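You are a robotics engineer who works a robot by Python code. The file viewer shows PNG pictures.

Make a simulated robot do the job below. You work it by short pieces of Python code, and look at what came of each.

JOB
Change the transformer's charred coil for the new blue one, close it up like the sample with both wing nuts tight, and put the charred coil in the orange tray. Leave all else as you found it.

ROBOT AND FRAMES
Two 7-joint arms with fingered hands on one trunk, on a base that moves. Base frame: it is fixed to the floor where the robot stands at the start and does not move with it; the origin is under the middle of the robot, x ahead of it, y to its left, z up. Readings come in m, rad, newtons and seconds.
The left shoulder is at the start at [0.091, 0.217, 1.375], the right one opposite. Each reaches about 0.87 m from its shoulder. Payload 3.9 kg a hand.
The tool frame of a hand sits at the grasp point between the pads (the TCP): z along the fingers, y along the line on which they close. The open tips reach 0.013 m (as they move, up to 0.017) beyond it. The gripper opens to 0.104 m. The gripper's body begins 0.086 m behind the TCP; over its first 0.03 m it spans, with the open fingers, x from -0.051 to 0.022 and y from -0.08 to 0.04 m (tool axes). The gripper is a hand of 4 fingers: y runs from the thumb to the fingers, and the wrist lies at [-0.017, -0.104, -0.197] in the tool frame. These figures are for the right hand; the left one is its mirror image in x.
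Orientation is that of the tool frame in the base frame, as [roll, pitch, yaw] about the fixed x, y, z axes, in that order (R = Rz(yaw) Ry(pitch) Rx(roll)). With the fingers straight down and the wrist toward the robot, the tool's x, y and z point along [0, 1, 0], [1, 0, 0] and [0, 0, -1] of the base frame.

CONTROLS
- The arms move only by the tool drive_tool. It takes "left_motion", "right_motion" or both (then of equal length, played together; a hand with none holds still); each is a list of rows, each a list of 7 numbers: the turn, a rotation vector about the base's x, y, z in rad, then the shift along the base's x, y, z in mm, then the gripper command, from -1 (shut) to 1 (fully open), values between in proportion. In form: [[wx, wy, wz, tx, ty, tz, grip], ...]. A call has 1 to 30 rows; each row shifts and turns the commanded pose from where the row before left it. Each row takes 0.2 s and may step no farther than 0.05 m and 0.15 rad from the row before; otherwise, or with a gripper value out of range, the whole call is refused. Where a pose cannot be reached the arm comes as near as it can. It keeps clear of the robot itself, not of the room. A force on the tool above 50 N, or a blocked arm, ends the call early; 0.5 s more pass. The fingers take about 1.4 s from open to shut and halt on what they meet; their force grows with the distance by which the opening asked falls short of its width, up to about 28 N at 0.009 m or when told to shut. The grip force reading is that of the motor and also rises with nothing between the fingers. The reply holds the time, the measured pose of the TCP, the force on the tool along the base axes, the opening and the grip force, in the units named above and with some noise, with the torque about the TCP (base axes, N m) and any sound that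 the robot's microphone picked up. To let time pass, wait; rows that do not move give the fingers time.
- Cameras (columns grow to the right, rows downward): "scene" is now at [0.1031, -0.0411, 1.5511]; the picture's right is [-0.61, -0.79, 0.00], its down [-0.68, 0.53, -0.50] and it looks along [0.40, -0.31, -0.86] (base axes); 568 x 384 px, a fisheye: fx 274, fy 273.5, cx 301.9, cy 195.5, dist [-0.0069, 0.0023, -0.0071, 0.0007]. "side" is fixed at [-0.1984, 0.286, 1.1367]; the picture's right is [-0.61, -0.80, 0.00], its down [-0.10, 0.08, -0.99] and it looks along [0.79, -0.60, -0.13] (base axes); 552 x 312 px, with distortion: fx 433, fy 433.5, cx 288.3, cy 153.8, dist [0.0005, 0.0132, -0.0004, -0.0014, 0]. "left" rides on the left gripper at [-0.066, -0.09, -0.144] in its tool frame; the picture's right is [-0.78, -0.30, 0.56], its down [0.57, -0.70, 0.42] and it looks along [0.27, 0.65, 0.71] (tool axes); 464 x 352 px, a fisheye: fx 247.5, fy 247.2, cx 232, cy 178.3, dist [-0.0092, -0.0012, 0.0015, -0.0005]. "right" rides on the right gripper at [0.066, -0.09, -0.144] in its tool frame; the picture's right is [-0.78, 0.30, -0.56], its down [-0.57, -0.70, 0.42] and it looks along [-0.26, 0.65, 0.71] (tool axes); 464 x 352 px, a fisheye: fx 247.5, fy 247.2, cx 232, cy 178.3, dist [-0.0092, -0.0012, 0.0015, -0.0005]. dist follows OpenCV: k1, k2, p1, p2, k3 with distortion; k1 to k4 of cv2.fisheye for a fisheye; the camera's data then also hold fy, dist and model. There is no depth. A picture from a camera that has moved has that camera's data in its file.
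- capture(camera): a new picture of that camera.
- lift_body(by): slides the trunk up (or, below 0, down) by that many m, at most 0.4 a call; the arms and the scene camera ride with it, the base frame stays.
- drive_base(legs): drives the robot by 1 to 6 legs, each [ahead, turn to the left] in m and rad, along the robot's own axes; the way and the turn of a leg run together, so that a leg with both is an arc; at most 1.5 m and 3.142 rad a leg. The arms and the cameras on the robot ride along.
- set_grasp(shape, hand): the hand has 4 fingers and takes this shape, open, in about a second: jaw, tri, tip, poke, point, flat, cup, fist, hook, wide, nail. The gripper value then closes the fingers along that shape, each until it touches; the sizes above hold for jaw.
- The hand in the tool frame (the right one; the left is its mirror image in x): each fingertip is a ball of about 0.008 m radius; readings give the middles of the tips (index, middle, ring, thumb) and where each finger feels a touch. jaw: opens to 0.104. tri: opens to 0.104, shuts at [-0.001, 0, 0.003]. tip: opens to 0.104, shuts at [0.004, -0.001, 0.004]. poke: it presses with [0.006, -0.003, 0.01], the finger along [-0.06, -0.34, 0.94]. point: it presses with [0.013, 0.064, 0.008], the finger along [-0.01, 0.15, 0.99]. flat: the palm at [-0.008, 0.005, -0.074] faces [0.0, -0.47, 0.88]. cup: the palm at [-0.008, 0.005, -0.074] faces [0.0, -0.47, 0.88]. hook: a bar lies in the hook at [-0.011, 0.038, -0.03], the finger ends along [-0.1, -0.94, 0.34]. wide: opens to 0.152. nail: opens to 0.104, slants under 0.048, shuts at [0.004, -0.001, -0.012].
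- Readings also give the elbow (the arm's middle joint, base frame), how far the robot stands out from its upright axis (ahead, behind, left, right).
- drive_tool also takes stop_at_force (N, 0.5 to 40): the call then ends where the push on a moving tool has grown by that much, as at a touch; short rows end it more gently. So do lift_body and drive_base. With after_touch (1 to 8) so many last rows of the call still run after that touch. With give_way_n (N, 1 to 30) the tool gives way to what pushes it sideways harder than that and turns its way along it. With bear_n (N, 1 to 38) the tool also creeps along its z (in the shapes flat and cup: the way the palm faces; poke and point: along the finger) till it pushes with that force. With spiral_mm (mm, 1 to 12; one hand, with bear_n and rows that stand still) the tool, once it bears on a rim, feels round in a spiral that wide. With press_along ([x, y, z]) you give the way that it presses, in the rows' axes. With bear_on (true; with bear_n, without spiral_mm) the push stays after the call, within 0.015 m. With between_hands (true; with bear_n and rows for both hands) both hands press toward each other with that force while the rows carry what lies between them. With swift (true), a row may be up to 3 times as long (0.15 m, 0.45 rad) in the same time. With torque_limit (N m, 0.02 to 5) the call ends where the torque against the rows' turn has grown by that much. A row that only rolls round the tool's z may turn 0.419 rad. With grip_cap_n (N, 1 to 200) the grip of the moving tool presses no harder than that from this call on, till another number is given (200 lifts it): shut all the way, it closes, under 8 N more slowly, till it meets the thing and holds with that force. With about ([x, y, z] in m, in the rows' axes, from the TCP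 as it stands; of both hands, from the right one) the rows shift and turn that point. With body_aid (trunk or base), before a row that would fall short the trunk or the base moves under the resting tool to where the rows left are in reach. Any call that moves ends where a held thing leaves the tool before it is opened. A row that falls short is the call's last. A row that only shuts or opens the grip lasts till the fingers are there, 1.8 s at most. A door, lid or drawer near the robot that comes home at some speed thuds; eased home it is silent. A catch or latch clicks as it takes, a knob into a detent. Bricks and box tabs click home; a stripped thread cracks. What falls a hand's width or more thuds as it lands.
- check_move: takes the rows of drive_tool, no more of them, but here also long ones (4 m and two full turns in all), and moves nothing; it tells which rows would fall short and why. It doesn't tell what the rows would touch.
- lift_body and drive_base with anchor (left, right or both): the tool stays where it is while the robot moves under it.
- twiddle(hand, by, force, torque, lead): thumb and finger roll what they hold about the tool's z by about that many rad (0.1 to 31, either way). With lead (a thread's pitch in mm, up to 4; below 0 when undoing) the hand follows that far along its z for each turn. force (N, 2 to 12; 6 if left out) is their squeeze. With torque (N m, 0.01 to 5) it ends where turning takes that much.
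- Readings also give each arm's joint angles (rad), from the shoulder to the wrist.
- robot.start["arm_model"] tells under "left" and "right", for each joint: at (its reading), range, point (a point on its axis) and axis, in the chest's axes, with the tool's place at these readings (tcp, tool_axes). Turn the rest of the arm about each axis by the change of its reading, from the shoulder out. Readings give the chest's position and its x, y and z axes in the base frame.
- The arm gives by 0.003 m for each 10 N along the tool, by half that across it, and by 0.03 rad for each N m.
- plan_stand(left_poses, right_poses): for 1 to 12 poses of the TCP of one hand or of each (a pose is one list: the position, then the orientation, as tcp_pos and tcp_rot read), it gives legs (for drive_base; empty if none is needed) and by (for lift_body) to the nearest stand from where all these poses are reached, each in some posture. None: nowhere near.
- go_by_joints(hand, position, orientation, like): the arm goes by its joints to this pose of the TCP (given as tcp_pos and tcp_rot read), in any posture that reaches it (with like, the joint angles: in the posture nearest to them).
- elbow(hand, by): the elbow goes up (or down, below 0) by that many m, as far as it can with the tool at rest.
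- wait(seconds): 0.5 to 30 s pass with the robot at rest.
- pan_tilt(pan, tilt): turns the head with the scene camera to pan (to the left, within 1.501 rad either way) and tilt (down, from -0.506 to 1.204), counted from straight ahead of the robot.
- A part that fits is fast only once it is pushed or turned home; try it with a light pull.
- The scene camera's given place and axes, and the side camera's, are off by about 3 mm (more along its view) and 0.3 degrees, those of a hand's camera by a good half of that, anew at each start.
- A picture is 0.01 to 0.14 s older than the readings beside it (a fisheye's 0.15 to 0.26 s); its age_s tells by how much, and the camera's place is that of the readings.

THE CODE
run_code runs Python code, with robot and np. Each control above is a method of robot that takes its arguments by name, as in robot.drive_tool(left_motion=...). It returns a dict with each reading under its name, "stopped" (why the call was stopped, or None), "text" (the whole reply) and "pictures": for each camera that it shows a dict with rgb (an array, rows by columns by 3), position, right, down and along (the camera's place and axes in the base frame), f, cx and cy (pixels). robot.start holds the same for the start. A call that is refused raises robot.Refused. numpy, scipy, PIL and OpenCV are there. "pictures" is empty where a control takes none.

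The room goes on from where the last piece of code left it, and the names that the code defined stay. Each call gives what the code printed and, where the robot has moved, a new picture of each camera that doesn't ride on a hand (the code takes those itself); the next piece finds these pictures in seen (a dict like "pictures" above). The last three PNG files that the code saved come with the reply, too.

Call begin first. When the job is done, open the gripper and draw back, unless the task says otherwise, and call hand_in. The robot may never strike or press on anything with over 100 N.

Request:
begin()

```text
The code runs in /workdir/runs/start0.
time: 0.0
left_tcp_pos: [0.5999, -0.0031, 1.1729]
left_tcp_rot: [-3.141, 0.001, 1.57]
left_contact_force: [0.4, 0.0, 0.3]
left_ft_torque: [0.0, -0.01, 0.01]
left_finger_gap: 0.1037
left_gripper_force: 0.0
left_shape: jaw
left_fingertips: [[-0.0116, 0.0581, 0.0031], [0.0115, 0.0597, 0.0045], [0.0348, 0.0595, -0.0005], [0.0001, -0.06, 0.0008]]
left_joint angles: [1.593, 0.805, -1.377, 1.578, -2.009, 1.237, -1.93]
left_elbow: [0.3587, 0.3225, 1.4181]
right_tcp_pos: [0.2876, -0.4427, 1.0364]
right_tcp_rot: [-3.14, -0.001, 1.57]
right_contact_force: [0.1, 0.0, -0.2]
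right_ft_torque: [0.01, -0.02, -0.01]
right_finger_gap: 0.1036
right_gripper_force: 0.0
right_shape: jaw
right_fingertips: [[0.0121, 0.0589, 0.0034], [-0.011, 0.0604, 0.0045], [-0.0345, 0.0594, -0.0002], [0.0002, -0.0598, 0.001]]
right_joint angles: [-1.061, 0.716, 0.531, 2.51, 0.925, -0.887, 0.056]
right_elbow: [-0.1631, -0.39, 1.2633]
trunk travel left (down, up): [-0.808, 0.132]
robot x, y, heading: [0.0019, 0.001, -0.002]
stands out: [0.677, 0.235, 0.391, 0.495]
chest position: [-0.0005, 0.0001, 1.3556]
chest axes: [[1.0, 0.0, -0.0001], [0.0, 1.0, 0.0001], [0.0001, -0.0001, 1.0]]
head pan, tilt: [-0.658, 1.042]
at 0 s; pictures: scene, side
```

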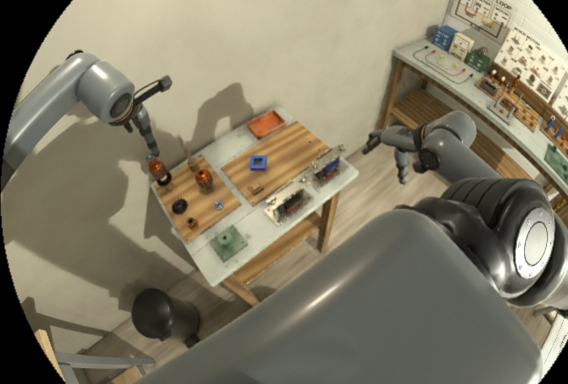

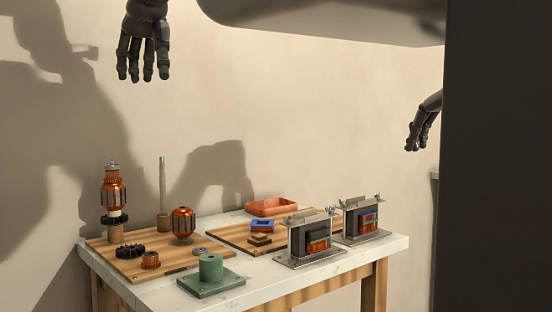

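```python
from PIL import Image
import cv2, json
print(robot.start.keys())
for k,v in robot.start['pictures'].items():
    print(k,{a:b for a,b in v.items() if a!='rgb'})
def up(rgb,box,s,name):
    im=Image.fromarray(rgb).crop(box); im=im.resize((im.width*s,im.height*s),Image.LANCZOS); im.save(name)
P=robot.start['pictures']
up(P['scene']['rgb'],(140,90,380,300),5,'a.png')
up(P['side']['rgb'],(220,170,420,290),6,'b.png')
r=robot.capture(camera='left'); print(r['text'])
Image.fromarray(r['pictures']['left']['rgb']).resize((928,704)).save('c.png')
print(robot.start['arm_model'])
```

```text
dict_keys(['stopped', 'text', 'time', 'left_tcp_pos', 'left_tcp_rot', 'left_contact_force', 'left_ft_torque', 'left_finger_gap', 'left_gripper_force', 'left_shape', 'left_fingertips', 'left_joint angles', 'left_elbow', 'right_tcp_pos', 'right_tcp_rot', 'right_contact_force', 'right_ft_torque', 'right_finger_gap', 'right_gripper_force', 'right_shape', 'right_fingertips', 'right_joint angles', 'right_elbow', 'trunk travel left (down, up)', 'robot x, y, heading', 'stands out', 'chest position', 'chest axes', 'head pan, tilt', 'pictures', 'arm_model'])
scene {'position': array([ 0.1031, -0.0411,  1.5511]), 'right': array([-0.6114, -0.7913,  0.    ]), 'down': array([-0.6835,  0.5281, -0.5039]), 'along': array([ 0.3988, -0.3081, -0.8638]), 'f': 274.0, 'cx': 301.9, 'cy': 195.5, 'fy': 273.5, 'dist': array([-0.0069,  0.0023, -0.0071,  0.0007]), 'model': 'fisheye', 'age_s': 0.196}
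right {'position': array([ 0.1967, -0.3771,  1.1804]), 'right': array([ 0.2966, -0.7759,  0.5568]), 'down': array([-0.7008, -0.5729, -0.425 ]), 'along': array([ 0.6487, -0.2642, -0.7137]), 'f': 247.5, 'cx': 232.0, 'cy': 178.3, 'fy': 247.2, 'dist': array([-0.0092, -0.0012,  0.0015, -0.0005]), 'model': 'fisheye', 'age_s': 0.182}
left {'position': array([ 0.5098, -0.0701,  1.3153]), 'right': array([-0.2965, -0.7756, -0.5573]), 'down': array([-0.7028,  0.5722, -0.4226]), 'along': array([ 0.6466,  0.2664, -0.7148]), 'f': 247.5, 'cx': 232.0, 'cy': 178.3, 'fy': 247.2, 'dist': array([-0.0092, -0.0012,  0.0015, -0.0005]), 'model': 'fisheye', 'age_s': 0.25}
side {'position': array([-0.1984,  0.286 ,  1.1367]), 'right': array([-0.6057, -0.7957,  0.    ]), 'down': array([-0.1029,  0.0783, -0.9916]), 'along': array([ 0.789 , -0.6006, -0.1293]), 'f': 433.0, 'cx': 288.3, 'cy': 153.8, 'fy': 433.5, 'dist': array([ 0.0005,  0.0132, -0.0004, -0.0014,  0.    ]), 'model': 'radial', 'age_s': 0.055}
taken
{'left': {'at': [1.59314, 0.80372, -1.37706, 1.57813, -2.00818, 1.23761, -1.93068], 'range': [[-1.15192, 2.96706], [-0.40143, 2.56563], [-2.56563, 2.56563], [0.03491, 2.51327], [-2.86234, 2.86234], [-2.00713, 2.00713], [-3.00197, 3.00197]], 'point': [[0.0698, 0.1537, 0.0001], [0.0904, 0.217, 0.0201], [0.1663, 0.2565, 0.0341], [0.3575, 0.3224, 0.065], [0.4342, 0.2394, 0.0632], [0.4955, 0.0127, 0.0144], [0.5286, 0.0127, -0.0296]], 'axis': [[0.0, -0.9554, -0.2954], [-0.0225, -0.2953, 0.9551], [-0.8755, -0.4554, -0.1614], [0.115, 0.1281, -0.9851], [-0.4629, 0.8843, 0.061], [0.7475, 0.3525, 0.5631], [-0.6016, -0.0001, 0.7988]], 'slides': [False, False, False, False, False, False, False], 'tcp': [0.5999, -0.0041, -0.1822], 'tool_axes': [[-0.0003, 1.0, -0.0001], [1.0, 0.0003, -0.0002], [-0.0002, -0.0001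, -1.0]]}, 'right': {'at': [-1.06046, 0.71576, 0.53006, 2.50996, 0.92468, -0.88628, 0.05533], 'range': [[-1.15192, 2.96706], [-0.40143, 2.56563], [-2.56563, 2.56563], [0.03491, 2.51327], [-2.86234, 2.86234], [-2.00713, 2.00713], [-3.00197, 3.00197]], 'point': [[0.0698, -0.1534, 0.0001], [0.0519, -0.2198, 0.0101], [-0.0173, -0.2647, -0.0165], [-0.1611, -0.3885, -0.0933], [-0.0518, -0.4082, -0.1147], [0.1823, -0.4596, -0.1218], [0.2154, -0.4596, -0.1657]], 'axis': [[0.0, -0.9553, 0.2956], [-0.4885, 0.258, 0.8335], [-0.7982, -0.5179, -0.3076], [0.057, -0.5733, 0.8174], [0.9983, 0.0431, -0.0394], [0.0444, -0.9985, 0.0332], [0.6019, 0.0002, -0.7986]], 'slides': [False, False, False, False, False, False, False], 'tcp': [0.2868, -0.4428, -0.3184], 'tool_axes': [[-0.0002, 1.0, 0.0001], [1.0, 0.0002, 0.0001], [0.0001, 0.0001, -1.0]]}}
at 0 s; pictures: a.png, b.png, c.png
```

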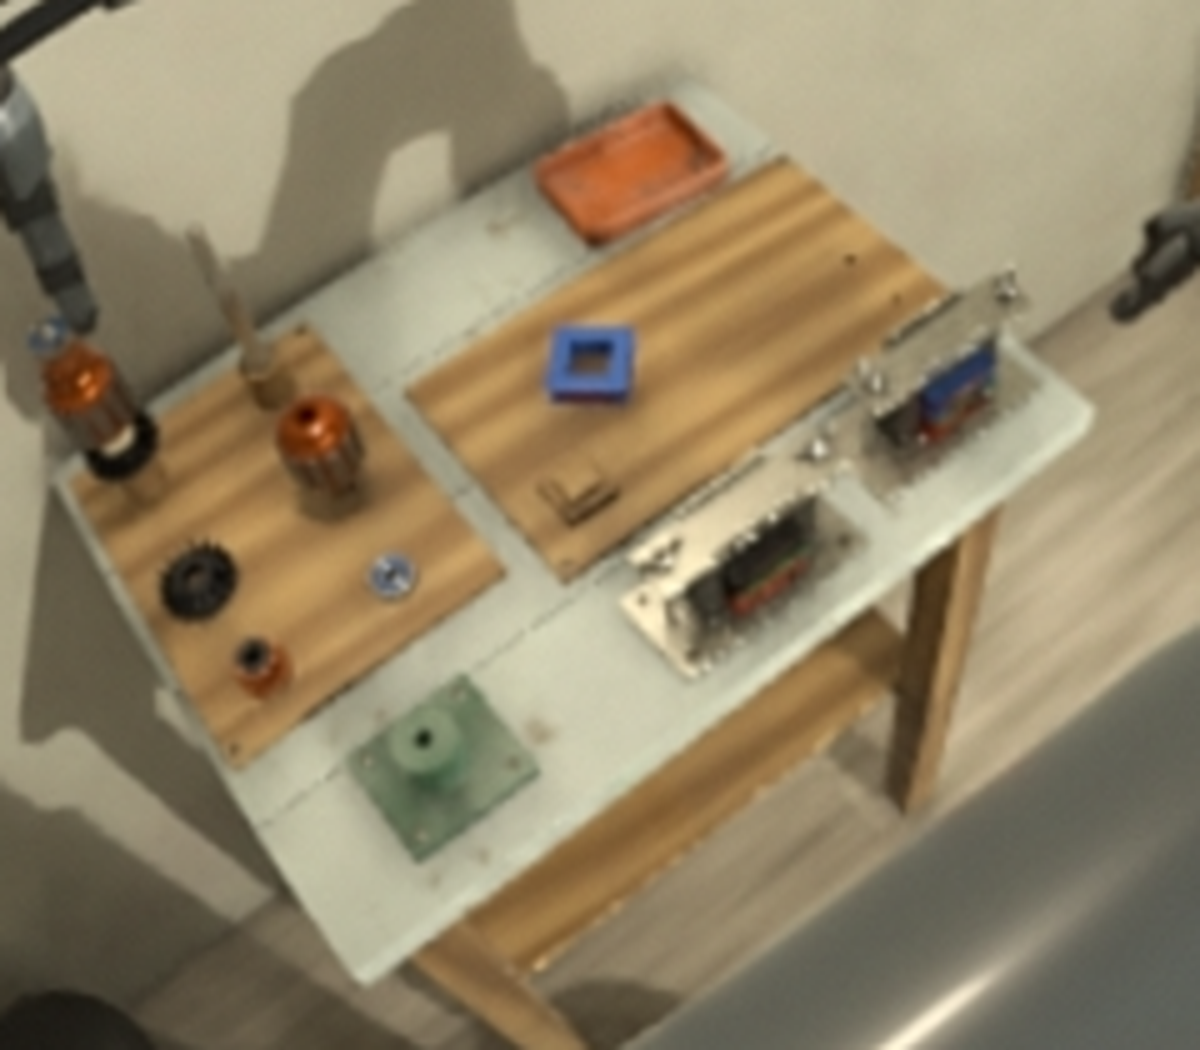

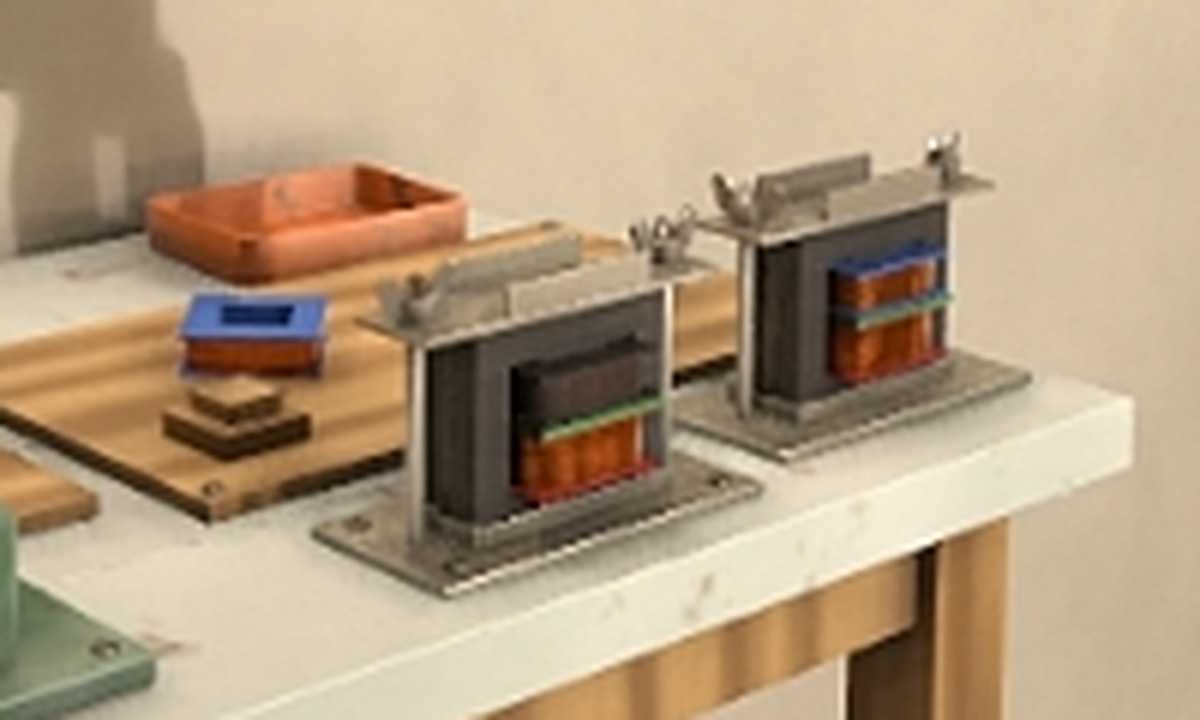

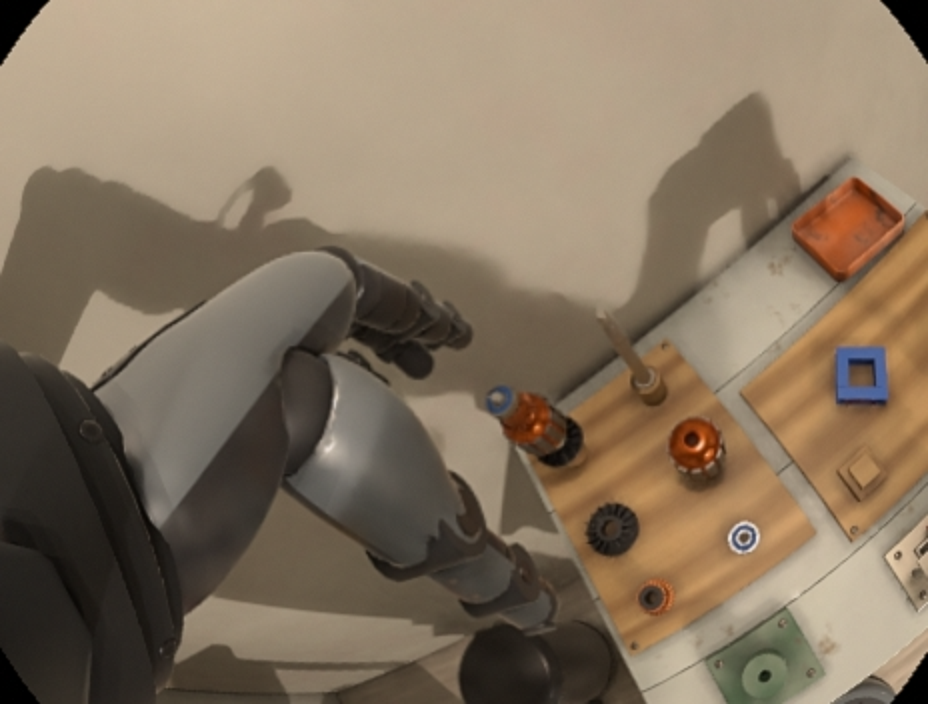

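```python
from scipy.spatial.transform import Rotation as Rot
np.set_printoptions(precision=4,suppress=True,linewidth=160)
def Kof(c): return np.array([[c['f'],0,c['cx']],[0,c['fy'],c['cy']],[0,0,1.]])
def Rof(c):
    M=np.array([c['right'],c['down'],c['along']]).T
    u,s,vt=np.linalg.svd(M); return u@vt
def ray(c,uv):
    p=np.array(uv,float).reshape(1,1,2)
    if c['model']=='fisheye':
        xd=(uv[0]-c['cx'])/c['f']; yd=(uv[1]-c['cy'])/c['fy']; td=np.hypot(xd,yd); t=td; k=c['dist']
        for i in range(20): t=td/(1+k[0]*t**2+k[1]*t**4+k[2]*t**6+k[3]*t**8)
        d=np.array([np.sin(t)*xd/max(td,1e-9),np.sin(t)*yd/max(td,1e-9),np.cos(t)])
    else:
        q=cv2.undistortPoints(p,Kof(c),np.array(c['dist'])).ravel(); d=np.array([q[0],q[1],1]); d/=np.linalg.norm(d)
    return np.array(c['position']),Rof(c)@d
def proj(c,X):
    X=np.atleast_2d(np.array(X,float)); q=(X-c['position'])@Rof(c)
    if c['model']=='fisheye':
        r=np.hypot(q[:,0],q[:,1]); t=np.arctan2(r,q[:,2]); k=c['dist']
        td=t*(1+k[0]*t**2+k[1]*t**4+k[2]*t**6+k[3]*t**8); s=td/np.maximum(r,1e-9)
        o=np.c_[c['cx']+c['f']*q[:,0]*s,c['cy']+c['fy']*q[:,1]*s]
    else:
        o=cv2.projectPoints(q.reshape(-1,1,3),np.zeros(3),np.zeros(3),Kof(c),np.array(c['dist']))[0].reshape(-1,2)
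    return o if len(o)>1 else o[0]
def tri(*obs):
    A=np.zeros((3,3));b=np.zeros(3);L=[]
    for c,uv in obs:
        o,d=ray(c,uv); M=np.eye(3)-np.outer(d,d); A+=M;b+=M@o;L.append((o,M))
    X=np.linalg.solve(A,b); return X,[round(1000*np.linalg.norm(M@(X-o)),1) for o,M in L]
def onz(c,uv,z):
    o,d=ray(c,uv); return o+d*(z-o[2])/d[2]
def un(uv,box,s): return ((uv[0]+.5)/s-.5+box[0],(uv[1]+.5)/s-.5+box[1])
sc,sd=P['scene'],P['side']
A=lambda u,v:(sc,un((u,v),(140,90),5)); B=lambda u,v:(sd,un((u,v),(220,170),6)); C=lambda u,v:(P['left'],un((u,v),(0,0),2))
print('tablecorner',tri(A(1092,408),B(1132,398)))
print('nutL',tri(A(658,555),B(415,290)))
print('nutR',tri(A(820,445),B(662,235)))
print('S nutL',tri(A(873,378),B(745,190)))
print('S nutR',tri(A(1007,290),B(945,150)))
print('base corner',tri(A(692,678),B(447,590)))
print('blue',tri(A(591,358),B(257,314),C(861,373)))
print('wood',tri(A(578,480),B(237,388),C(864,467)))
print('board corner',tri(A(565,580),B(213,510),C(853,538)))
print('tray',tri(A(632,165),B(308,200),C(848,226)))
```

```text
tablecorner (array([ 0.3966, -0.506 ,  0.824 ]), [np.float64(3.4), np.float64(3.4)])
nutL (array([ 0.4353, -0.1955,  0.9111]), [np.float64(1.6), np.float64(1.6)])
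nutR (array([ 0.4398, -0.3073,  0.9099]), [np.float64(0.0), np.float64(0.0)])
S nutL (array([ 0.4542, -0.3589,  0.9154]), [np.float64(1.4), np.float64(1.4)])
S nutR (array([ 0.4569, -0.4678,  0.9144]), [np.float64(2.0), np.float64(2.0)])
base corner (array([ 0.4011, -0.1838,  0.8262]), [np.float64(0.0), np.float64(0.0)])
blue (array([ 0.618 , -0.2569,  0.8486]), [np.float64(0.6), np.float64(2.4), np.float64(2.9)])
wood (array([ 0.5455, -0.2009,  0.8482]), [np.float64(2.1), np.float64(1.8), np.float64(2.2)])
board corner (array([ 0.5004, -0.1608,  0.8271]), [np.float64(1.3), np.float64(1.9), np.float64(0.9)])
tray (array([ 0.7506, -0.3737,  0.8495]), [np.float64(2.3), np.float64(2.9), np.float64(5.2)])
at 0 s; pictures: none, as the robot has not moved
```

```python
S={'r':robot.start,'g':{'left':1.0,'right':1.0}}
def upd(r): 
    if 'right_tcp_pos' in r: S['r']=r
    return r
def pose(h):
    r=S['r']; return np.array(r[h+'_tcp_pos']),Rot.from_euler('xyz',r[h+'_tcp_rot'])
def show(h='right',r=None):
    r=r or S['r']
    print('t',r['time'],'stop',r['stopped'],'pos',np.array(r[h+'_tcp_pos']),'rot',np.array(r[h+'_tcp_rot']),'F',r[h+'_contact_force'],'T',r[h+'_ft_torque'],'gap',r[h+'_finger_gap'],'gf',r[h+'_gripper_force'])
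    known=('time','left_','right_','trunk','robot x','stands','chest','head')
    for l in r['text'].split('\n'):
        if l and (not l.startswith(known) or 'touch' in l): print('   >',l)
def rows_to(h,p,R=None,g=None,step=0.03,rstep=0.12,n=None):
    p0,R0=pose(h); R=R0 if R is None else R; p=p0 if p is None else np.array(p,float)
    g=S['g'][h] if g is None else g
    d=p-p0; w=(R*R0.inv()).as_rotvec()
    n=n or max(1,int(np.ceil(max(np.linalg.norm(d)/step,np.linalg.norm(w)/rstep))))
    return [list(w/n)+list(d*1000/n)+[g] for i in range(n)]
def drive(h,rows,**k):
    r=None
    rows=[[float(x) for x in q] for q in rows]
    for i in range(0,len(rows),30):
        r=upd(robot.drive_tool(**{h+'_motion':rows[i:i+30]},**k)); S['g'][h]=rows[min(i+29,len(rows)-1)][6]
        if r['stopped']: break
    return r
def go(h,p,R=None,g=None,step=0.03,rstep=0.12,quiet=False,**k):
    r=drive(h,rows_to(h,p,R,g,step,rstep),**k)
    if not quiet: show(h)
    return r
def chk(h,p,R=None):
    rows=rows_to(h,p,R,step=0.04,rstep=0.14)
    if len(rows)>30: rows=rows_to(h,p,R,n=30)
    print(robot.check_move(**{h+'_motion':[[float(x) for x in q] for q in rows]})['text'])
def down(yaw=0): return Rot.from_euler('z',yaw)*Rot.from_matrix(np.array([[0,1,0],[1,0,0],[0,0,-1.]]).T)
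def cap(cam,n=1):
    cs=[robot.capture(camera=cam)['pictures'][cam] for i in range(n)]
    c=dict(cs[-1]); c['rgb']=np.mean([q['rgb'] for q in cs],0).round().astype(np.uint8); return c
def view(c,X,half,name,s=None):
    u,v=proj(c,X); box=(int(u-half),int(v-half*0.75),int(u+half),int(v+half*0.75)); s=s or max(1,int(1100/(2*half)))
    up(c['rgb'],box,s,name); print(name,box,s); return box,s
def rect(c,X,name,fov=0.12,N=1000,upv=(0,0,1),gamma=1.0,H=None):
    # virtual pinhole camera aimed at X; fov = half width in m at X
    o=np.array(c['position']); z=np.array(X)-o; D=np.linalg.norm(z); z/=D
    x=np.cross(z,upv); x/=np.linalg.norm(x); y=np.cross(z,x); f=N/2*D/fov; H=H or int(N*.75)
    uu,vv=np.meshgrid(np.arange(N),np.arange(H))
    d=((uu-N/2)/f)[...,None]*x+((vv-H/2)/f)[...,None]*y+z
    m=proj(c,o+d.reshape(-1,3)).reshape(H,N,2).astype(np.float32)
    im=cv2.remap(c['rgb'],m[...,0],m[...,1],cv2.INTER_CUBIC)
    im=(255*(im/255.)**gamma).astype(np.uint8)
    if name: Image.fromarray(im).save(name)
    return dict(rgb=im,position=o,right=x,down=y,along=z,f=f,fy=f,cx=N/2,cy=H/2,dist=np.zeros(5),model='radial')
chk('right',[0.36,-0.27,1.0],down())
```

```text
right hand would fall short: row 1, 2, 3 (row 1: joint 1, 4 at its end (1 is at the shoulder); short by 0.028 m and 0.0 rad; another posture of the arm reaches the last pose; with body_aid the robot looks for a place from which the rows are in reach)
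right fingertips at the last pose, as now bent (base frame): [[0.418, -0.258, 0.997], [0.419, -0.281, 0.996], [0.418, -0.305, 1.0], [0.299, -0.27, 0.999]]
at 0 s; pictures: scene, side
```

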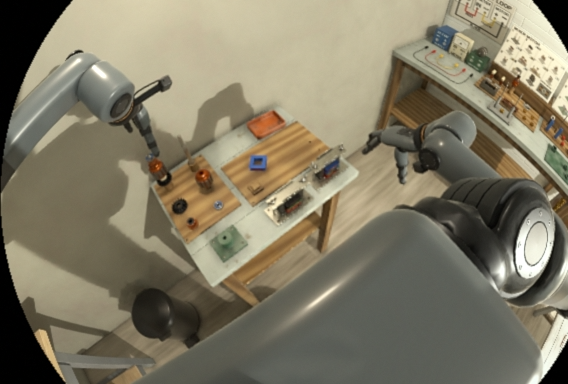

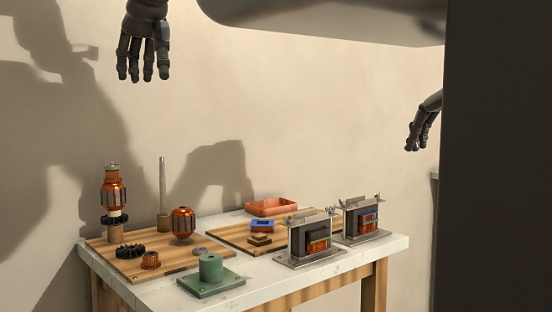

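```python
go('right',[0.40,-0.42,1.03],down())
go('right',[0.42,-0.30,1.0],down())
c1=cap('right',3)
Image.fromarray(c1['rgb']).resize((928,704),Image.LANCZOS).save('a.png')
rect(c1,[0.437,-0.251,0.88],'b.png',0.11)
rect(c1,[0.455,-0.413,0.88],'c.png',0.11)
print(S['r']['right_joint angles'],S['r']['right_elbow'],S['r']['chest position'])
```

```text
t 1.3 stop None pos [ 0.4007 -0.4206  1.0321] rot [-3.139 -0.001  1.57 ] F [0.0, -0.7, 0.3] T [-0.02, 0.01, -0.02] gap 0.1037 gf 0.0
   > right joints allow a turn about the tool's z of: [2.094, -3.665]
t 2.8 stop None pos [ 0.4182 -0.2985  0.9979] rot [-3.14   0.002  1.569] F [0.4, -0.8, 0.5] T [0.01, -0.01, 0.02] gap 0.1037 gf 0.0
   > right joints allow a turn about the tool's z of: [1.745, -4.189]
[-0.422, 0.744, -0.161, 2.382, 0.291, -1.148, 0.546] [-0.0196, -0.4102, 1.1518] [0.0011, 0.0009, 1.355]
at 3 s; pictures: scene, side, a.png, b.png, c.png
```

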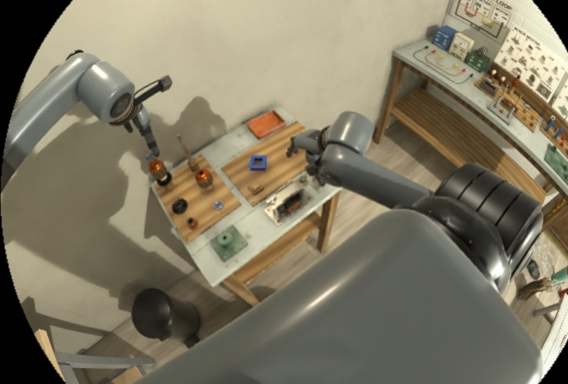

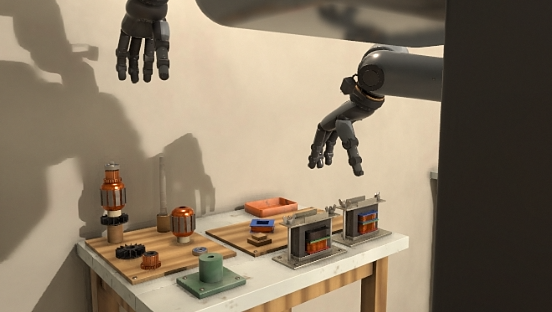

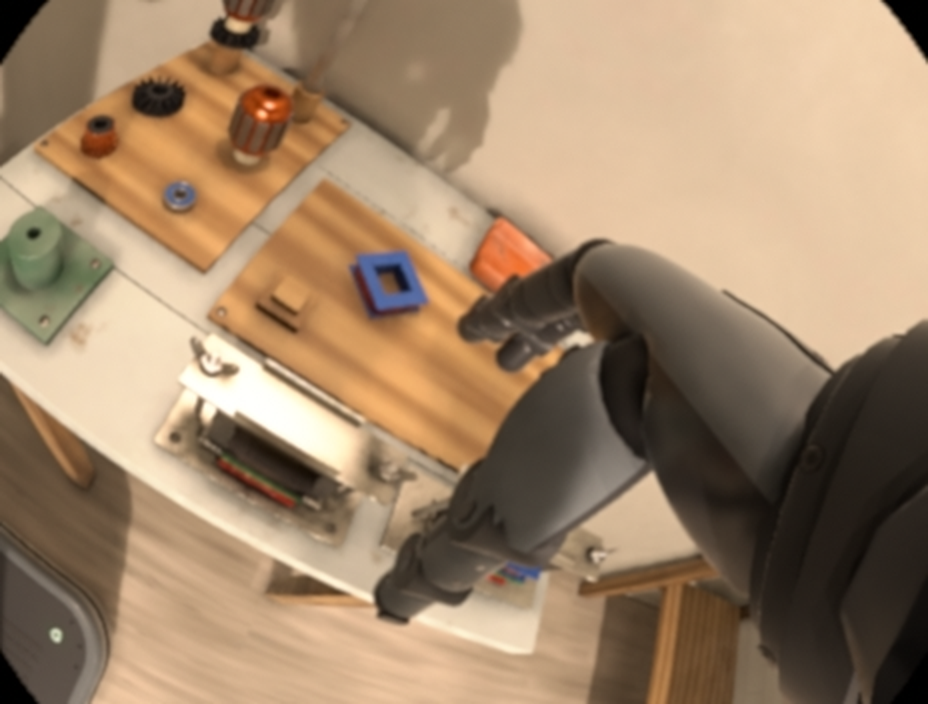

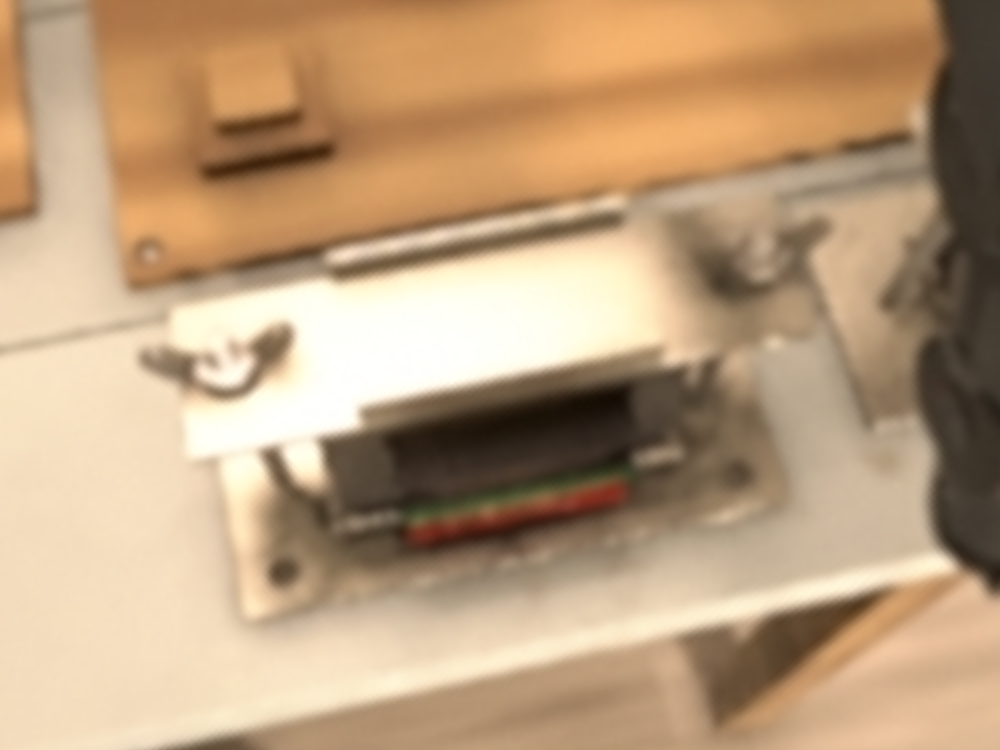

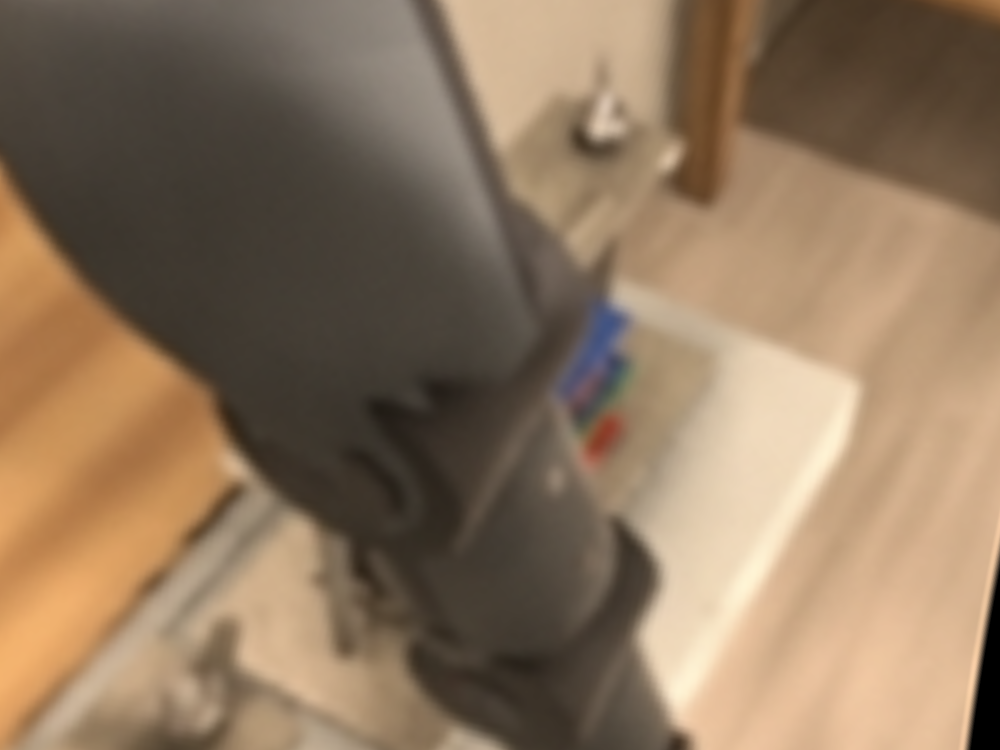

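```python
from scipy.optimize import least_squares
AM=robot.start['arm_model']
def fk(h,q,allp=False):
    m=AM[h]; R=np.eye(3); t=np.zeros(3); pts=[]
    for i in range(7):
        a=np.array(m['axis'][i]); a=a/np.linalg.norm(a); p=np.array(m['point'][i]); pts.append(R@p+t)
        Ri=Rot.from_rotvec(a*(q[i]-m['at'][i])).as_matrix(); t=t+R@(p-Ri@p); R=R@Ri
    C=np.array(S['r']['chest axes']).T; o=np.array(S['r']['chest position'])
    p=o+C@(R@np.array(m['tcp'])+t); Rt=C@R@np.array(m['tool_axes']).T
    if allp: return p,Rt,[o+C@x for x in pts]
    return p,Rt
def ik(h,p,R,q0=None,margin=0.08):
    m=AM[h]; rg=np.array(m['range']); q0=np.array(S['r'][h+'_joint angles'] if q0 is None else q0)
    lo,hi=rg[:,0]+margin,rg[:,1]-margin; Rm=R.as_matrix()
    def f(q):
        a,b=fk(h,q); return np.r_[(a-p)*5,Rot.from_matrix(b@Rm.T).as_rotvec(),0.005*(q-q0)]
    s=least_squares(f,np.clip(q0,lo+1e-3,hi-1e-3),bounds=(lo,hi),max_nfev=40)
    return s.x,np.linalg.norm(s.fun[:6])
print(fk('right',S['r']['right_joint angles']))
CAMP={'left':np.array([-0.066,-0.09,-0.144]),'right':np.array([0.066,-0.09,-0.144])}
CAMR={}
for h in ('left','right'):
    R0=Rot.from_euler('xyz',robot.start[h+'_tcp_rot']).as_matrix(); CAMR[h]=R0.T@Rof(P[h]); print(R0.T@(P[h]['position']-robot.start[h+'_tcp_pos']))
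go('right',[0.45,-0.52,1.08],down())
r=upd(robot.set_grasp(shape='fist',hand='left')); show('left')
c=cap('left'); Image.fromarray(c['rgb']).resize((928,704),Image.LANCZOS).save('a.png')
```

```text
(array([ 0.4191, -0.2983,  0.9984]), array([[-0.0007,  1.    ,  0.0011],
       [ 1.    ,  0.0007, -0.0014],
       [-0.0014,  0.0011, -1.    ]]))
[-0.0672 -0.0901 -0.1423]
[ 0.0657 -0.0912 -0.1438]
t 5.0 stop None pos [ 0.4503 -0.5217  1.0809] rot [3.134 0.003 1.572] F [0.7, 0.1, 0.1] T [-0.01, 0.01, 0.04] gap 0.1037 gf 0.1
   > right joints allow a turn about the tool's z of: [1.571, -3.142]
t 6.7 stop None pos [ 0.6002 -0.0042  1.173 ] rot [-3.141  0.001  1.57 ] F [-0.1, 0.1, 1.0] T [0.01, 0.02, 0.02] gap 0.0001 gf 0.1
at 7 s; pictures: scene, side, a.png
```

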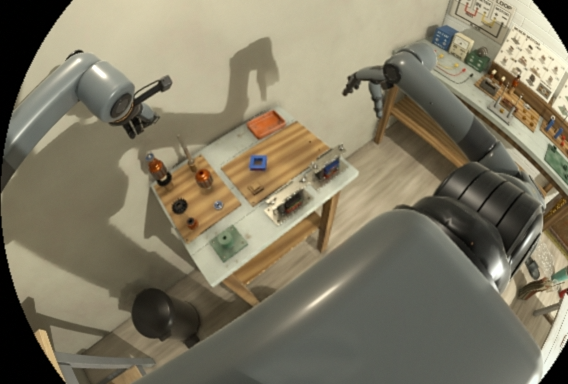

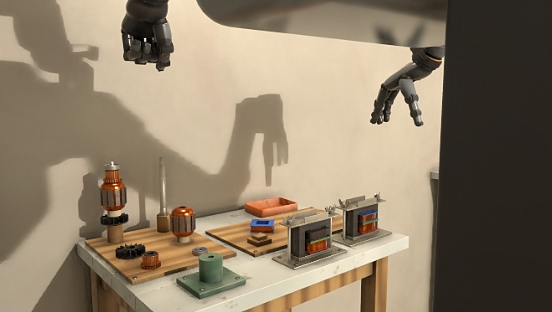

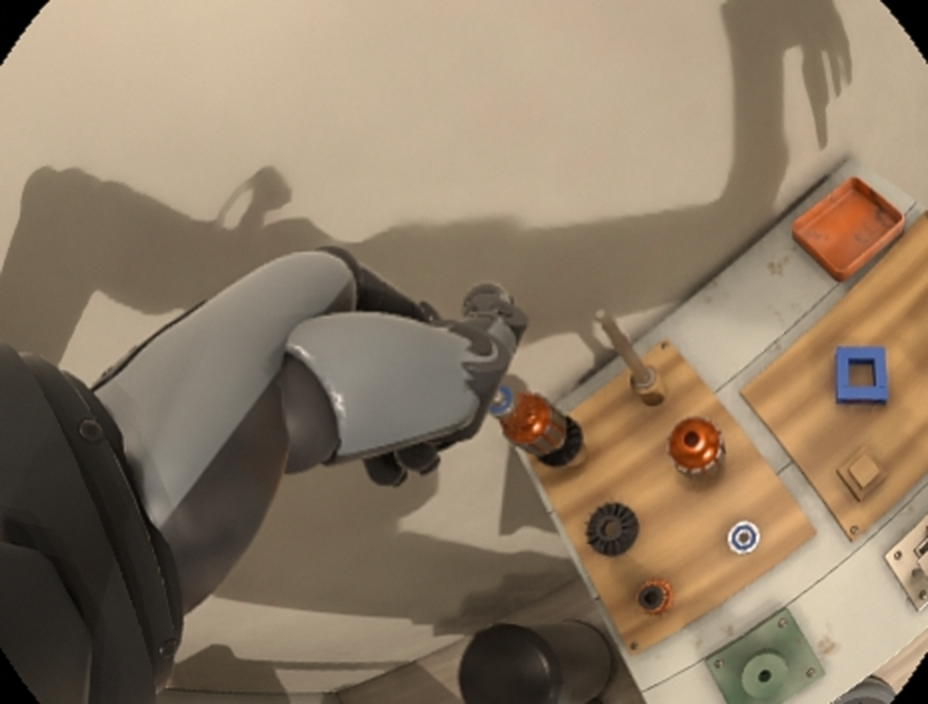

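```python
SD=lambda u,v:(sd,(u,v))
print('rotor top',tri(A(48,337),SD(111,165),C(500,401)))
print('shaft top',tri(A(195,232),SD(162,157),C(602,315)))
print('rotor2 top',tri(A(310,415),SD(182,208),C(692,438)))
print('green top',tri(A(423,738),SD(210,256),C(764,676)))
for uv in [(365,980),(55,485),(690,85),(1092,408)]: print(onz(*A(*uv),0.82))
BOX=[([0.37,-0.53,0],[0.9,0.14,0.83]),([0.40,-0.49,0.8],[0.49,-0.17,0.925]),([0.39,-0.1,0.8],[0.49,0.0,0.875]),
     ([0.62,-0.12,0.8],[0.82,0.14,1.0]),([0.83,-2,0],[2,2,3]),([0.5,-0.45,0.8],[0.8,0.1,0.86])]
def clear(X):
    X=np.atleast_2d(X); return np.min([np.linalg.norm(np.maximum(0,np.maximum(np.array(a)-X,X-np.array(b))),axis=1) for a,b in BOX],0)
def hand_sph(h):
    s=-1 if h=='left' else 1
    return [([s*-0.012,-0.005,-0.04],0.05),([s*-0.012,-0.02,-0.09],0.055),([s*-0.017,-0.06,-0.14],0.05),([s*-0.017,-0.104,-0.197],0.055),([s*0.066,-0.09,-0.144],0.03)]
def hand_clear(h,p,R):
    sp=hand_sph(h); X=p+R.apply([a for a,b in sp]); return np.min(clear(X)-np.array([b for a,b in sp]))
def plan_view(cam,X,h='left',N=4000,mc=0.02,seed=0,top=14):
    rng=np.random.default_rng(seed); cam=np.array(cam,float); d=np.array(X)-cam; d/=np.linalg.norm(d)
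    p0,R0=pose(h); cand=[]
    for i in range(N):
        if i%3: uv=(rng.uniform(335,395),rng.uniform(110,270))
        else: uv=(rng.uniform(220,350),rng.uniform(50,85))
        if h=='right': uv=(464-uv[0],uv[1])
        xd,yd=(uv[0]-232)/247.5,(uv[1]-178)/247.2; t=np.hypot(xd,yd); dt=CAMR[h]@np.array([np.sin(t)*xd/t,np.sin(t)*yd/t,np.cos(t)])
        ax=np.cross(dt,d); Ra=Rot.from_rotvec(ax/np.linalg.norm(ax)*np.arccos(dt@d)); R=Rot.from_rotvec(d*rng.uniform(-np.pi,np.pi))*Ra
        p=cam-R.apply(CAMP[h])
        if hand_clear(h,p,R)<mc: continue
        cand.append(((R*R0.inv()).magnitude(),p,R,uv))
    cand.sort(key=lambda a:a[0]); res=[]
    if not cand: return None
    idx=np.unique(np.round(np.linspace(0,1,top)**2*(len(cand)-1)).astype(int))
    q0=np.array(S['r'][h+'_joint angles'])
    for i in idx:
        m,p,R,uv=cand[i]; q,e=ik(h,p,R)
        if e<0.01:
            pts=fk(h,q,True)[2]; arm=np.linspace(pts[3],pts[5],6)
            if np.min(clear(arm))>0.08: res.append((m+0.2*np.linalg.norm(q-q0),p,R,q,uv))
    res.sort(key=lambda a:a[0])
    if not res: return None
    print('view',res[0][1],res[0][2].as_euler('xyz'),res[0][3],np.round(res[0][4]),'clear',hand_clear(h,res[0][1],res[0][2]))
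    return res[0][1:4]
def path_clear(h,p,R):
    p0,R0=pose(h); w=(R*R0.inv()).as_rotvec()
    return min(hand_clear(h,p0+(p-p0)*t,Rot.from_rotvec(w*t)*R0) for t in np.linspace(0,1,25))
T0=np.array([0.437,-0.251,0.875])
v=plan_view([0.29,-0.22,0.95],T0)
v2=plan_view([0.32,-0.22,1.0],T0)
v3=plan_view([0.44,-0.22,1.08],T0)
v4=plan_view([0.57,-0.22,1.0],T0)
```

```text
rotor top (array([0.7375, 0.0361, 0.9952]), [np.float64(1.9), np.float64(2.5), np.float64(0.7)])
shaft top (array([ 0.741 , -0.0728,  1.0031]), [np.float64(1.7), np.float64(0.5), np.float64(1.2)])
rotor2 top (array([ 0.6531, -0.0791,  0.9031]), [np.float64(1.9), np.float64(0.7), np.float64(1.2)])
green top (array([ 0.4421, -0.0349,  0.8709]), [np.float64(0.4), np.float64(0.3), np.float64(0.6)])
[0.363  0.0699 0.82  ]
[0.7962 0.0987 0.82  ]
[ 0.8268 -0.4773  0.82  ]
[ 0.4008 -0.5063  0.82  ]
view [ 0.4886 -0.1638  0.9598] [ 2.8911 -0.7544  1.0853] [ 1.5414 -0.1463 -1.8394  1.2357 -2.645   1.4371 -1.899 ] [387. 114.] clear 0.02035251551554111
view [ 0.4559 -0.117   0.9306] [-2.6205 -0.2372  1.4784] [ 1.3193  0.0681 -1.5142  0.937  -1.9422  1.3923 -2.0456] [395. 124.] clear 0.02036045788093209
at 7 s; pictures: none, as the robot has not moved
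```

```python
def goview(v,h='left',lift=0.08):
    p,R,q=v
    if path_clear(h,p,R)<0.015:
        p0,R0=pose(h); z=max(p0[2],p[2])+lift
        print('via lift'); go(h,[p0[0],p0[1],z],R0,quiet=True)
        pc=path_clear(h,np.array([p[0],p[1],z]),R)
        assert pc>0.015,pc
        go(h,[p[0],p[1],z],R,quiet=True)
    go(h,p,R)
v2=plan_view([0.32,-0.22,1.0],T0)
print(path_clear('left',*v2[:2])); chk('left',*v2[:2])
```

```text
view [ 0.4886 -0.1638  0.9598] [ 2.8911 -0.7544  1.0853] [ 1.5414 -0.1463 -1.8394  1.2357 -2.645   1.4371 -1.899 ] [387. 114.] clear 0.02035251551554111
0.02035251551554111
every row is in reach
left fingertips at the last pose, as now bent (base frame): [[0.452, -0.191, 0.991], [0.458, -0.178, 1.003], [0.46, -0.165, 1.017], [0.485, -0.2, 0.96]]
at 7 s; pictures: scene, side
```

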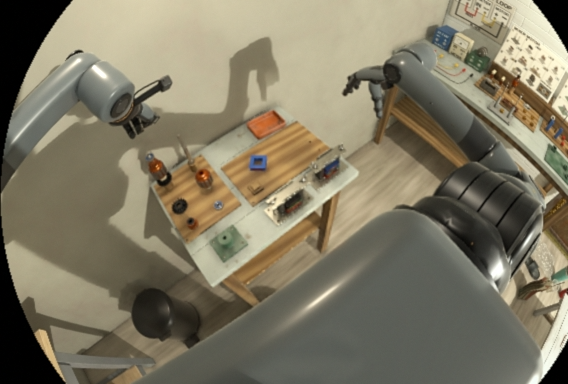

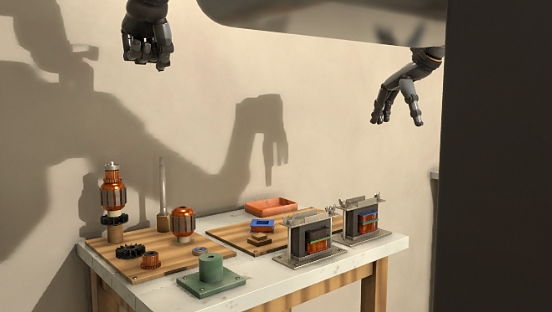

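```python
goview(v2)
upd(robot.wait(seconds=0.5))
c2=cap('left',4)
Image.fromarray(c2['rgb']).resize((928,704),Image.LANCZOS).save('a.png')
r2=rect(c2,T0,'b.png',0.09)
r2s=rect(c2,[0.455,-0.413,0.88],'c.png',0.09)
```

```text
t 9.2 stop None pos [ 0.4872 -0.1646  0.9609] rot [ 2.89  -0.763  1.092] F [-0.6, -0.5, -1.3] T [-0.01, -0.02, 0.01] gap 0.0001 gf 0.1
   > left joints allow a turn about the tool's z of: [0.873, -0.349]
at 10 s; pictures: scene, side, a.png, b.png, c.png
```

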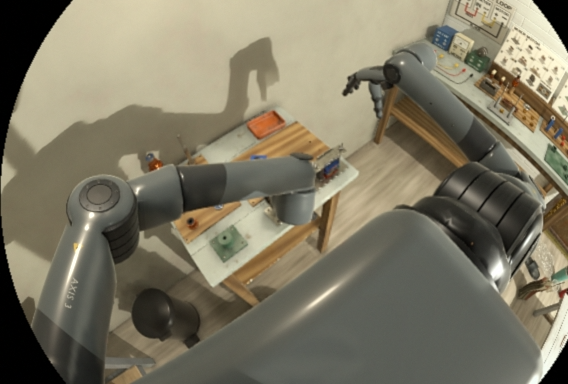

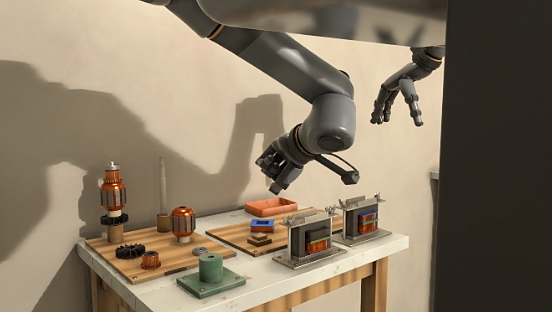

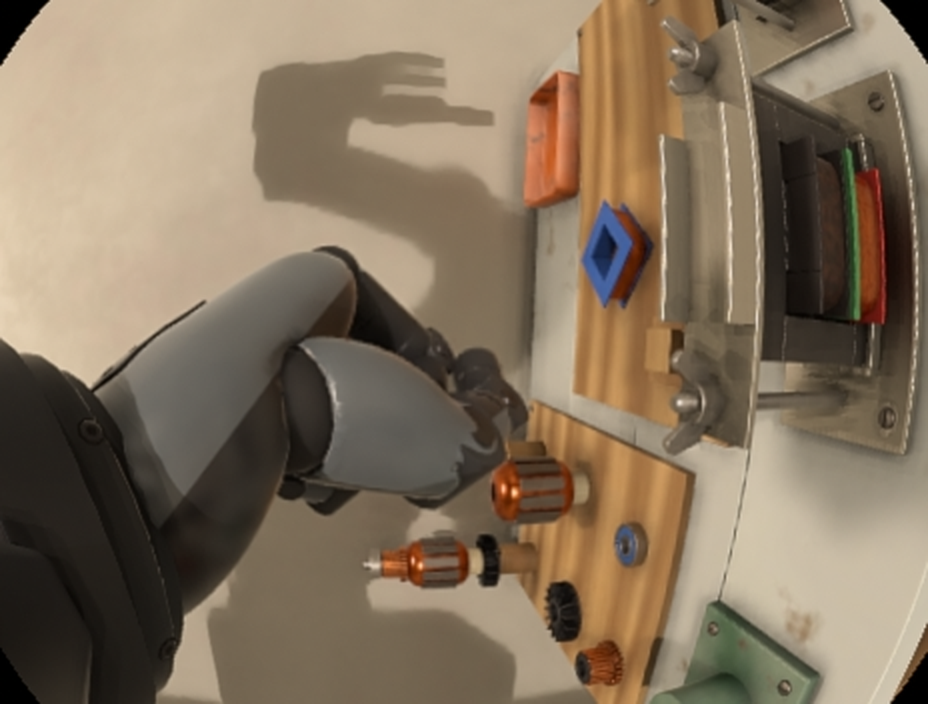

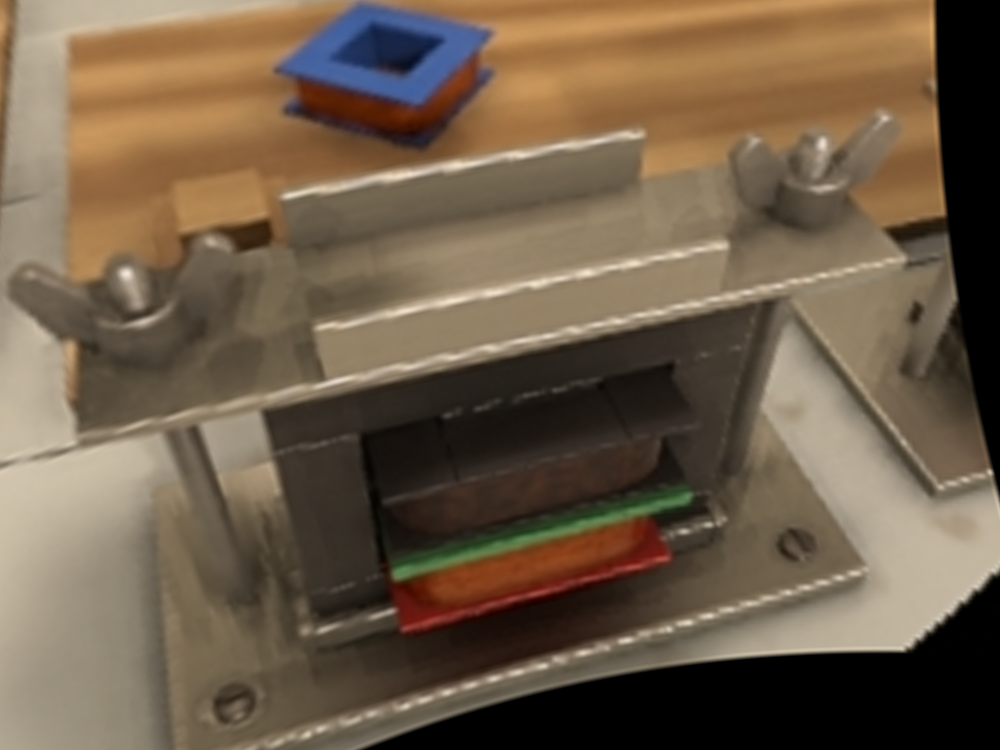

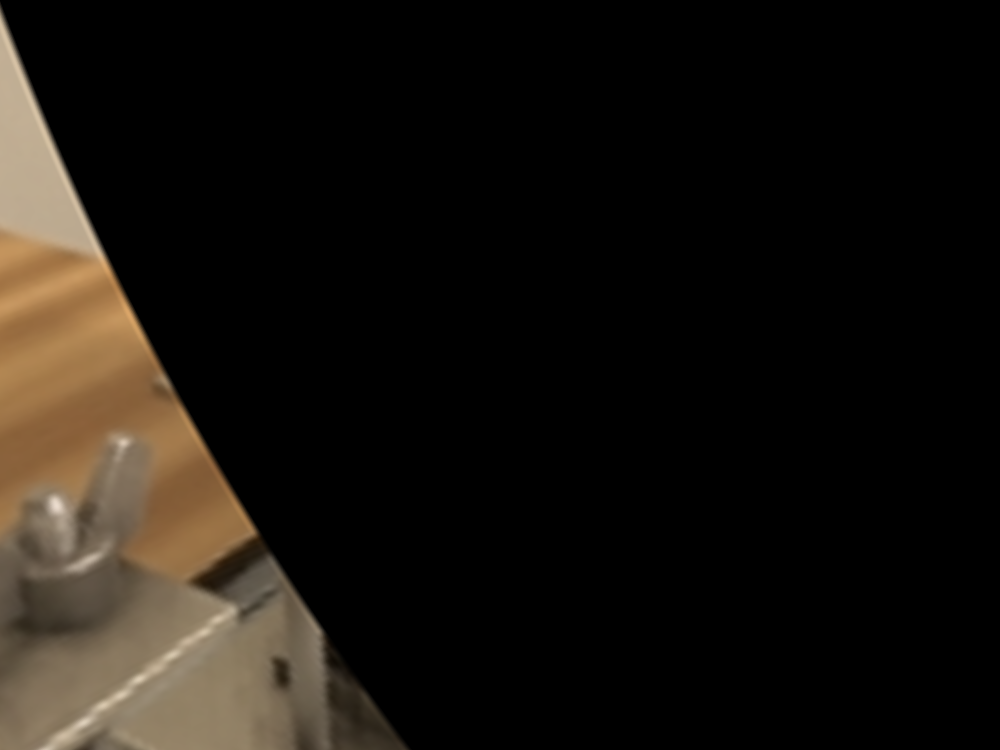

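```python
p,R=pose('left'); go('left',p+[0,0,0.16])
go('right',[0.5,-0.58,1.15],down())
r=upd(robot.lift_body(by=-0.12)); show('left'); print(r['chest position'])
V={}
for k,(cam,X) in {'front':([0.27,-0.25,0.93],T0),'top':([0.44,-0.25,1.07],T0),'back':([0.57,-0.25,1.0],T0),'sample':([0.30,-0.36,0.97],[0.455,-0.413,0.875]),'end':([0.43,-0.08,0.99],T0),'blue':([0.55,-0.25,0.98],[0.618,-0.257,0.84])}.items():
    print(k); V[k]=plan_view(cam,X,N=2500)
```

```text
t 11.2 stop None pos [ 0.486  -0.1648  1.1205] rot [ 2.89  -0.753  1.087] F [0.7, 0.4, -0.3] T [0.03, 0.05, 0.0] gap 0.0001 gf 0.1
   > left joints allow a turn about the tool's z of: [0.698, -0.698]
t 12.5 stop None pos [ 0.5003 -0.5774  1.151 ] rot [-3.14  -0.003  1.573] F [0.1, 0.1, 0.1] T [0.01, 0.03, -0.01] gap 0.1037 gf 0.0
   > right joints allow a turn about the tool's z of: [3.142, -1.571]
t 14.5 stop None pos [ 0.4862 -0.1645  1.0003] rot [ 2.89  -0.753  1.089] F [0.1, 0.7, -0.5] T [-0.06, -0.02, -0.04] gap 0.0001 gf 0.1
[-0.0005, -0.0003, 1.2336]
front
view [ 0.4424 -0.2132  0.9758] [ 2.1966 -0.9242  1.5003] [ 1.8364 -0.31   -1.816   1.3964 -2.7823  1.8437 -1.8493] [380. 180.] clear 0.022057796427085982
top
view [ 0.3378 -0.1898  0.9317] [-2.7142 -0.3264  2.7976] [ 1.2826 -0.047  -1.1871  1.1194 -1.8166  1.9271 -0.5703] [395. 157.] clear 0.02403234042696993
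back
sample
end
view [ 0.5697 -0.1771  0.9248] [ 2.9024 -0.5616  0.1886] [ 1.7525  0.3914 -1.8758  1.474  -2.7127  0.2718 -2.2112] [348.  51.] clear 0.02712162406642693
blue
at 15 s; pictures: scene, side
```

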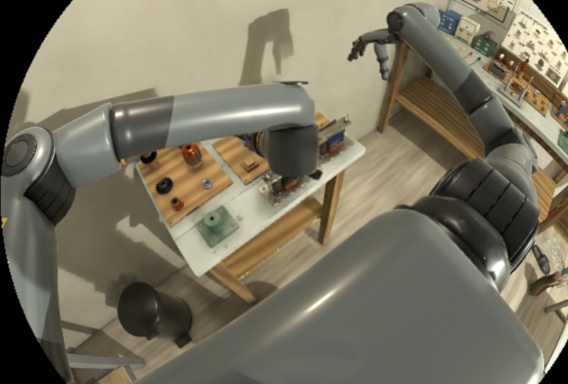

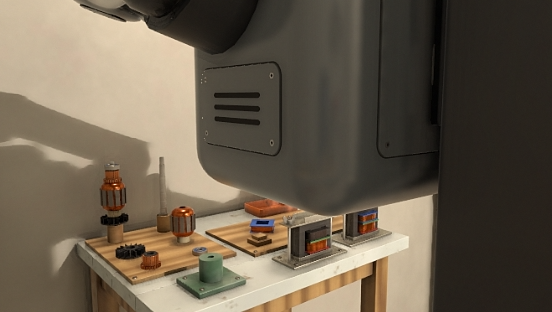

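```python
def snap(h='left',n=4):
    upd(robot.wait(seconds=0.6)); return cap(h,n)
def full(c,name): Image.fromarray(c['rgb']).resize((c['rgb'].shape[1]*2,c['rgb'].shape[0]*2),Image.LANCZOS).save(name)
goview(V['front']); c3=snap()
r3=rect(c3,T0,'a.png',0.09)
p,R=pose('left'); chk('left',p+[0,-0.10,0.02],R)
full(c3,'b.png')
```

```text
t 16.0 stop None pos [ 0.4539 -0.2009  0.9806] rot [ 2.37  -0.901  1.385] F [0.3, 0.4, -0.1] T [0.01, -0.02, -0.03] gap 0.0001 gf 0.0
   > left hand out of reach, approached as far as the arm can: row 5 (row 5: the arm would meet the robot's body; short by 0.014 m and 0.105 rad)
   > left joints allow a turn about the tool's z of: [1.047, 0.0]
left hand would fall short: row 1, 2, 3 (row 1: the arm would meet the robot's body; short by 0.033 m and 0.0 rad; no clear posture reaches the last pose from here; it does with the tool turned by [-0.14, 0.017, -0.227] rad about the base axes; with body_aid the robot looks for a place from which the rows are in reach)
left fingertips at the last pose, as now bent (base frame): [[0.405, -0.327, 1.018], [0.406, -0.314, 1.032], [0.403, -0.303, 1.048], [0.446, -0.334, 1.0]]
at 17 s; pictures: scene, side, a.png, b.png
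```

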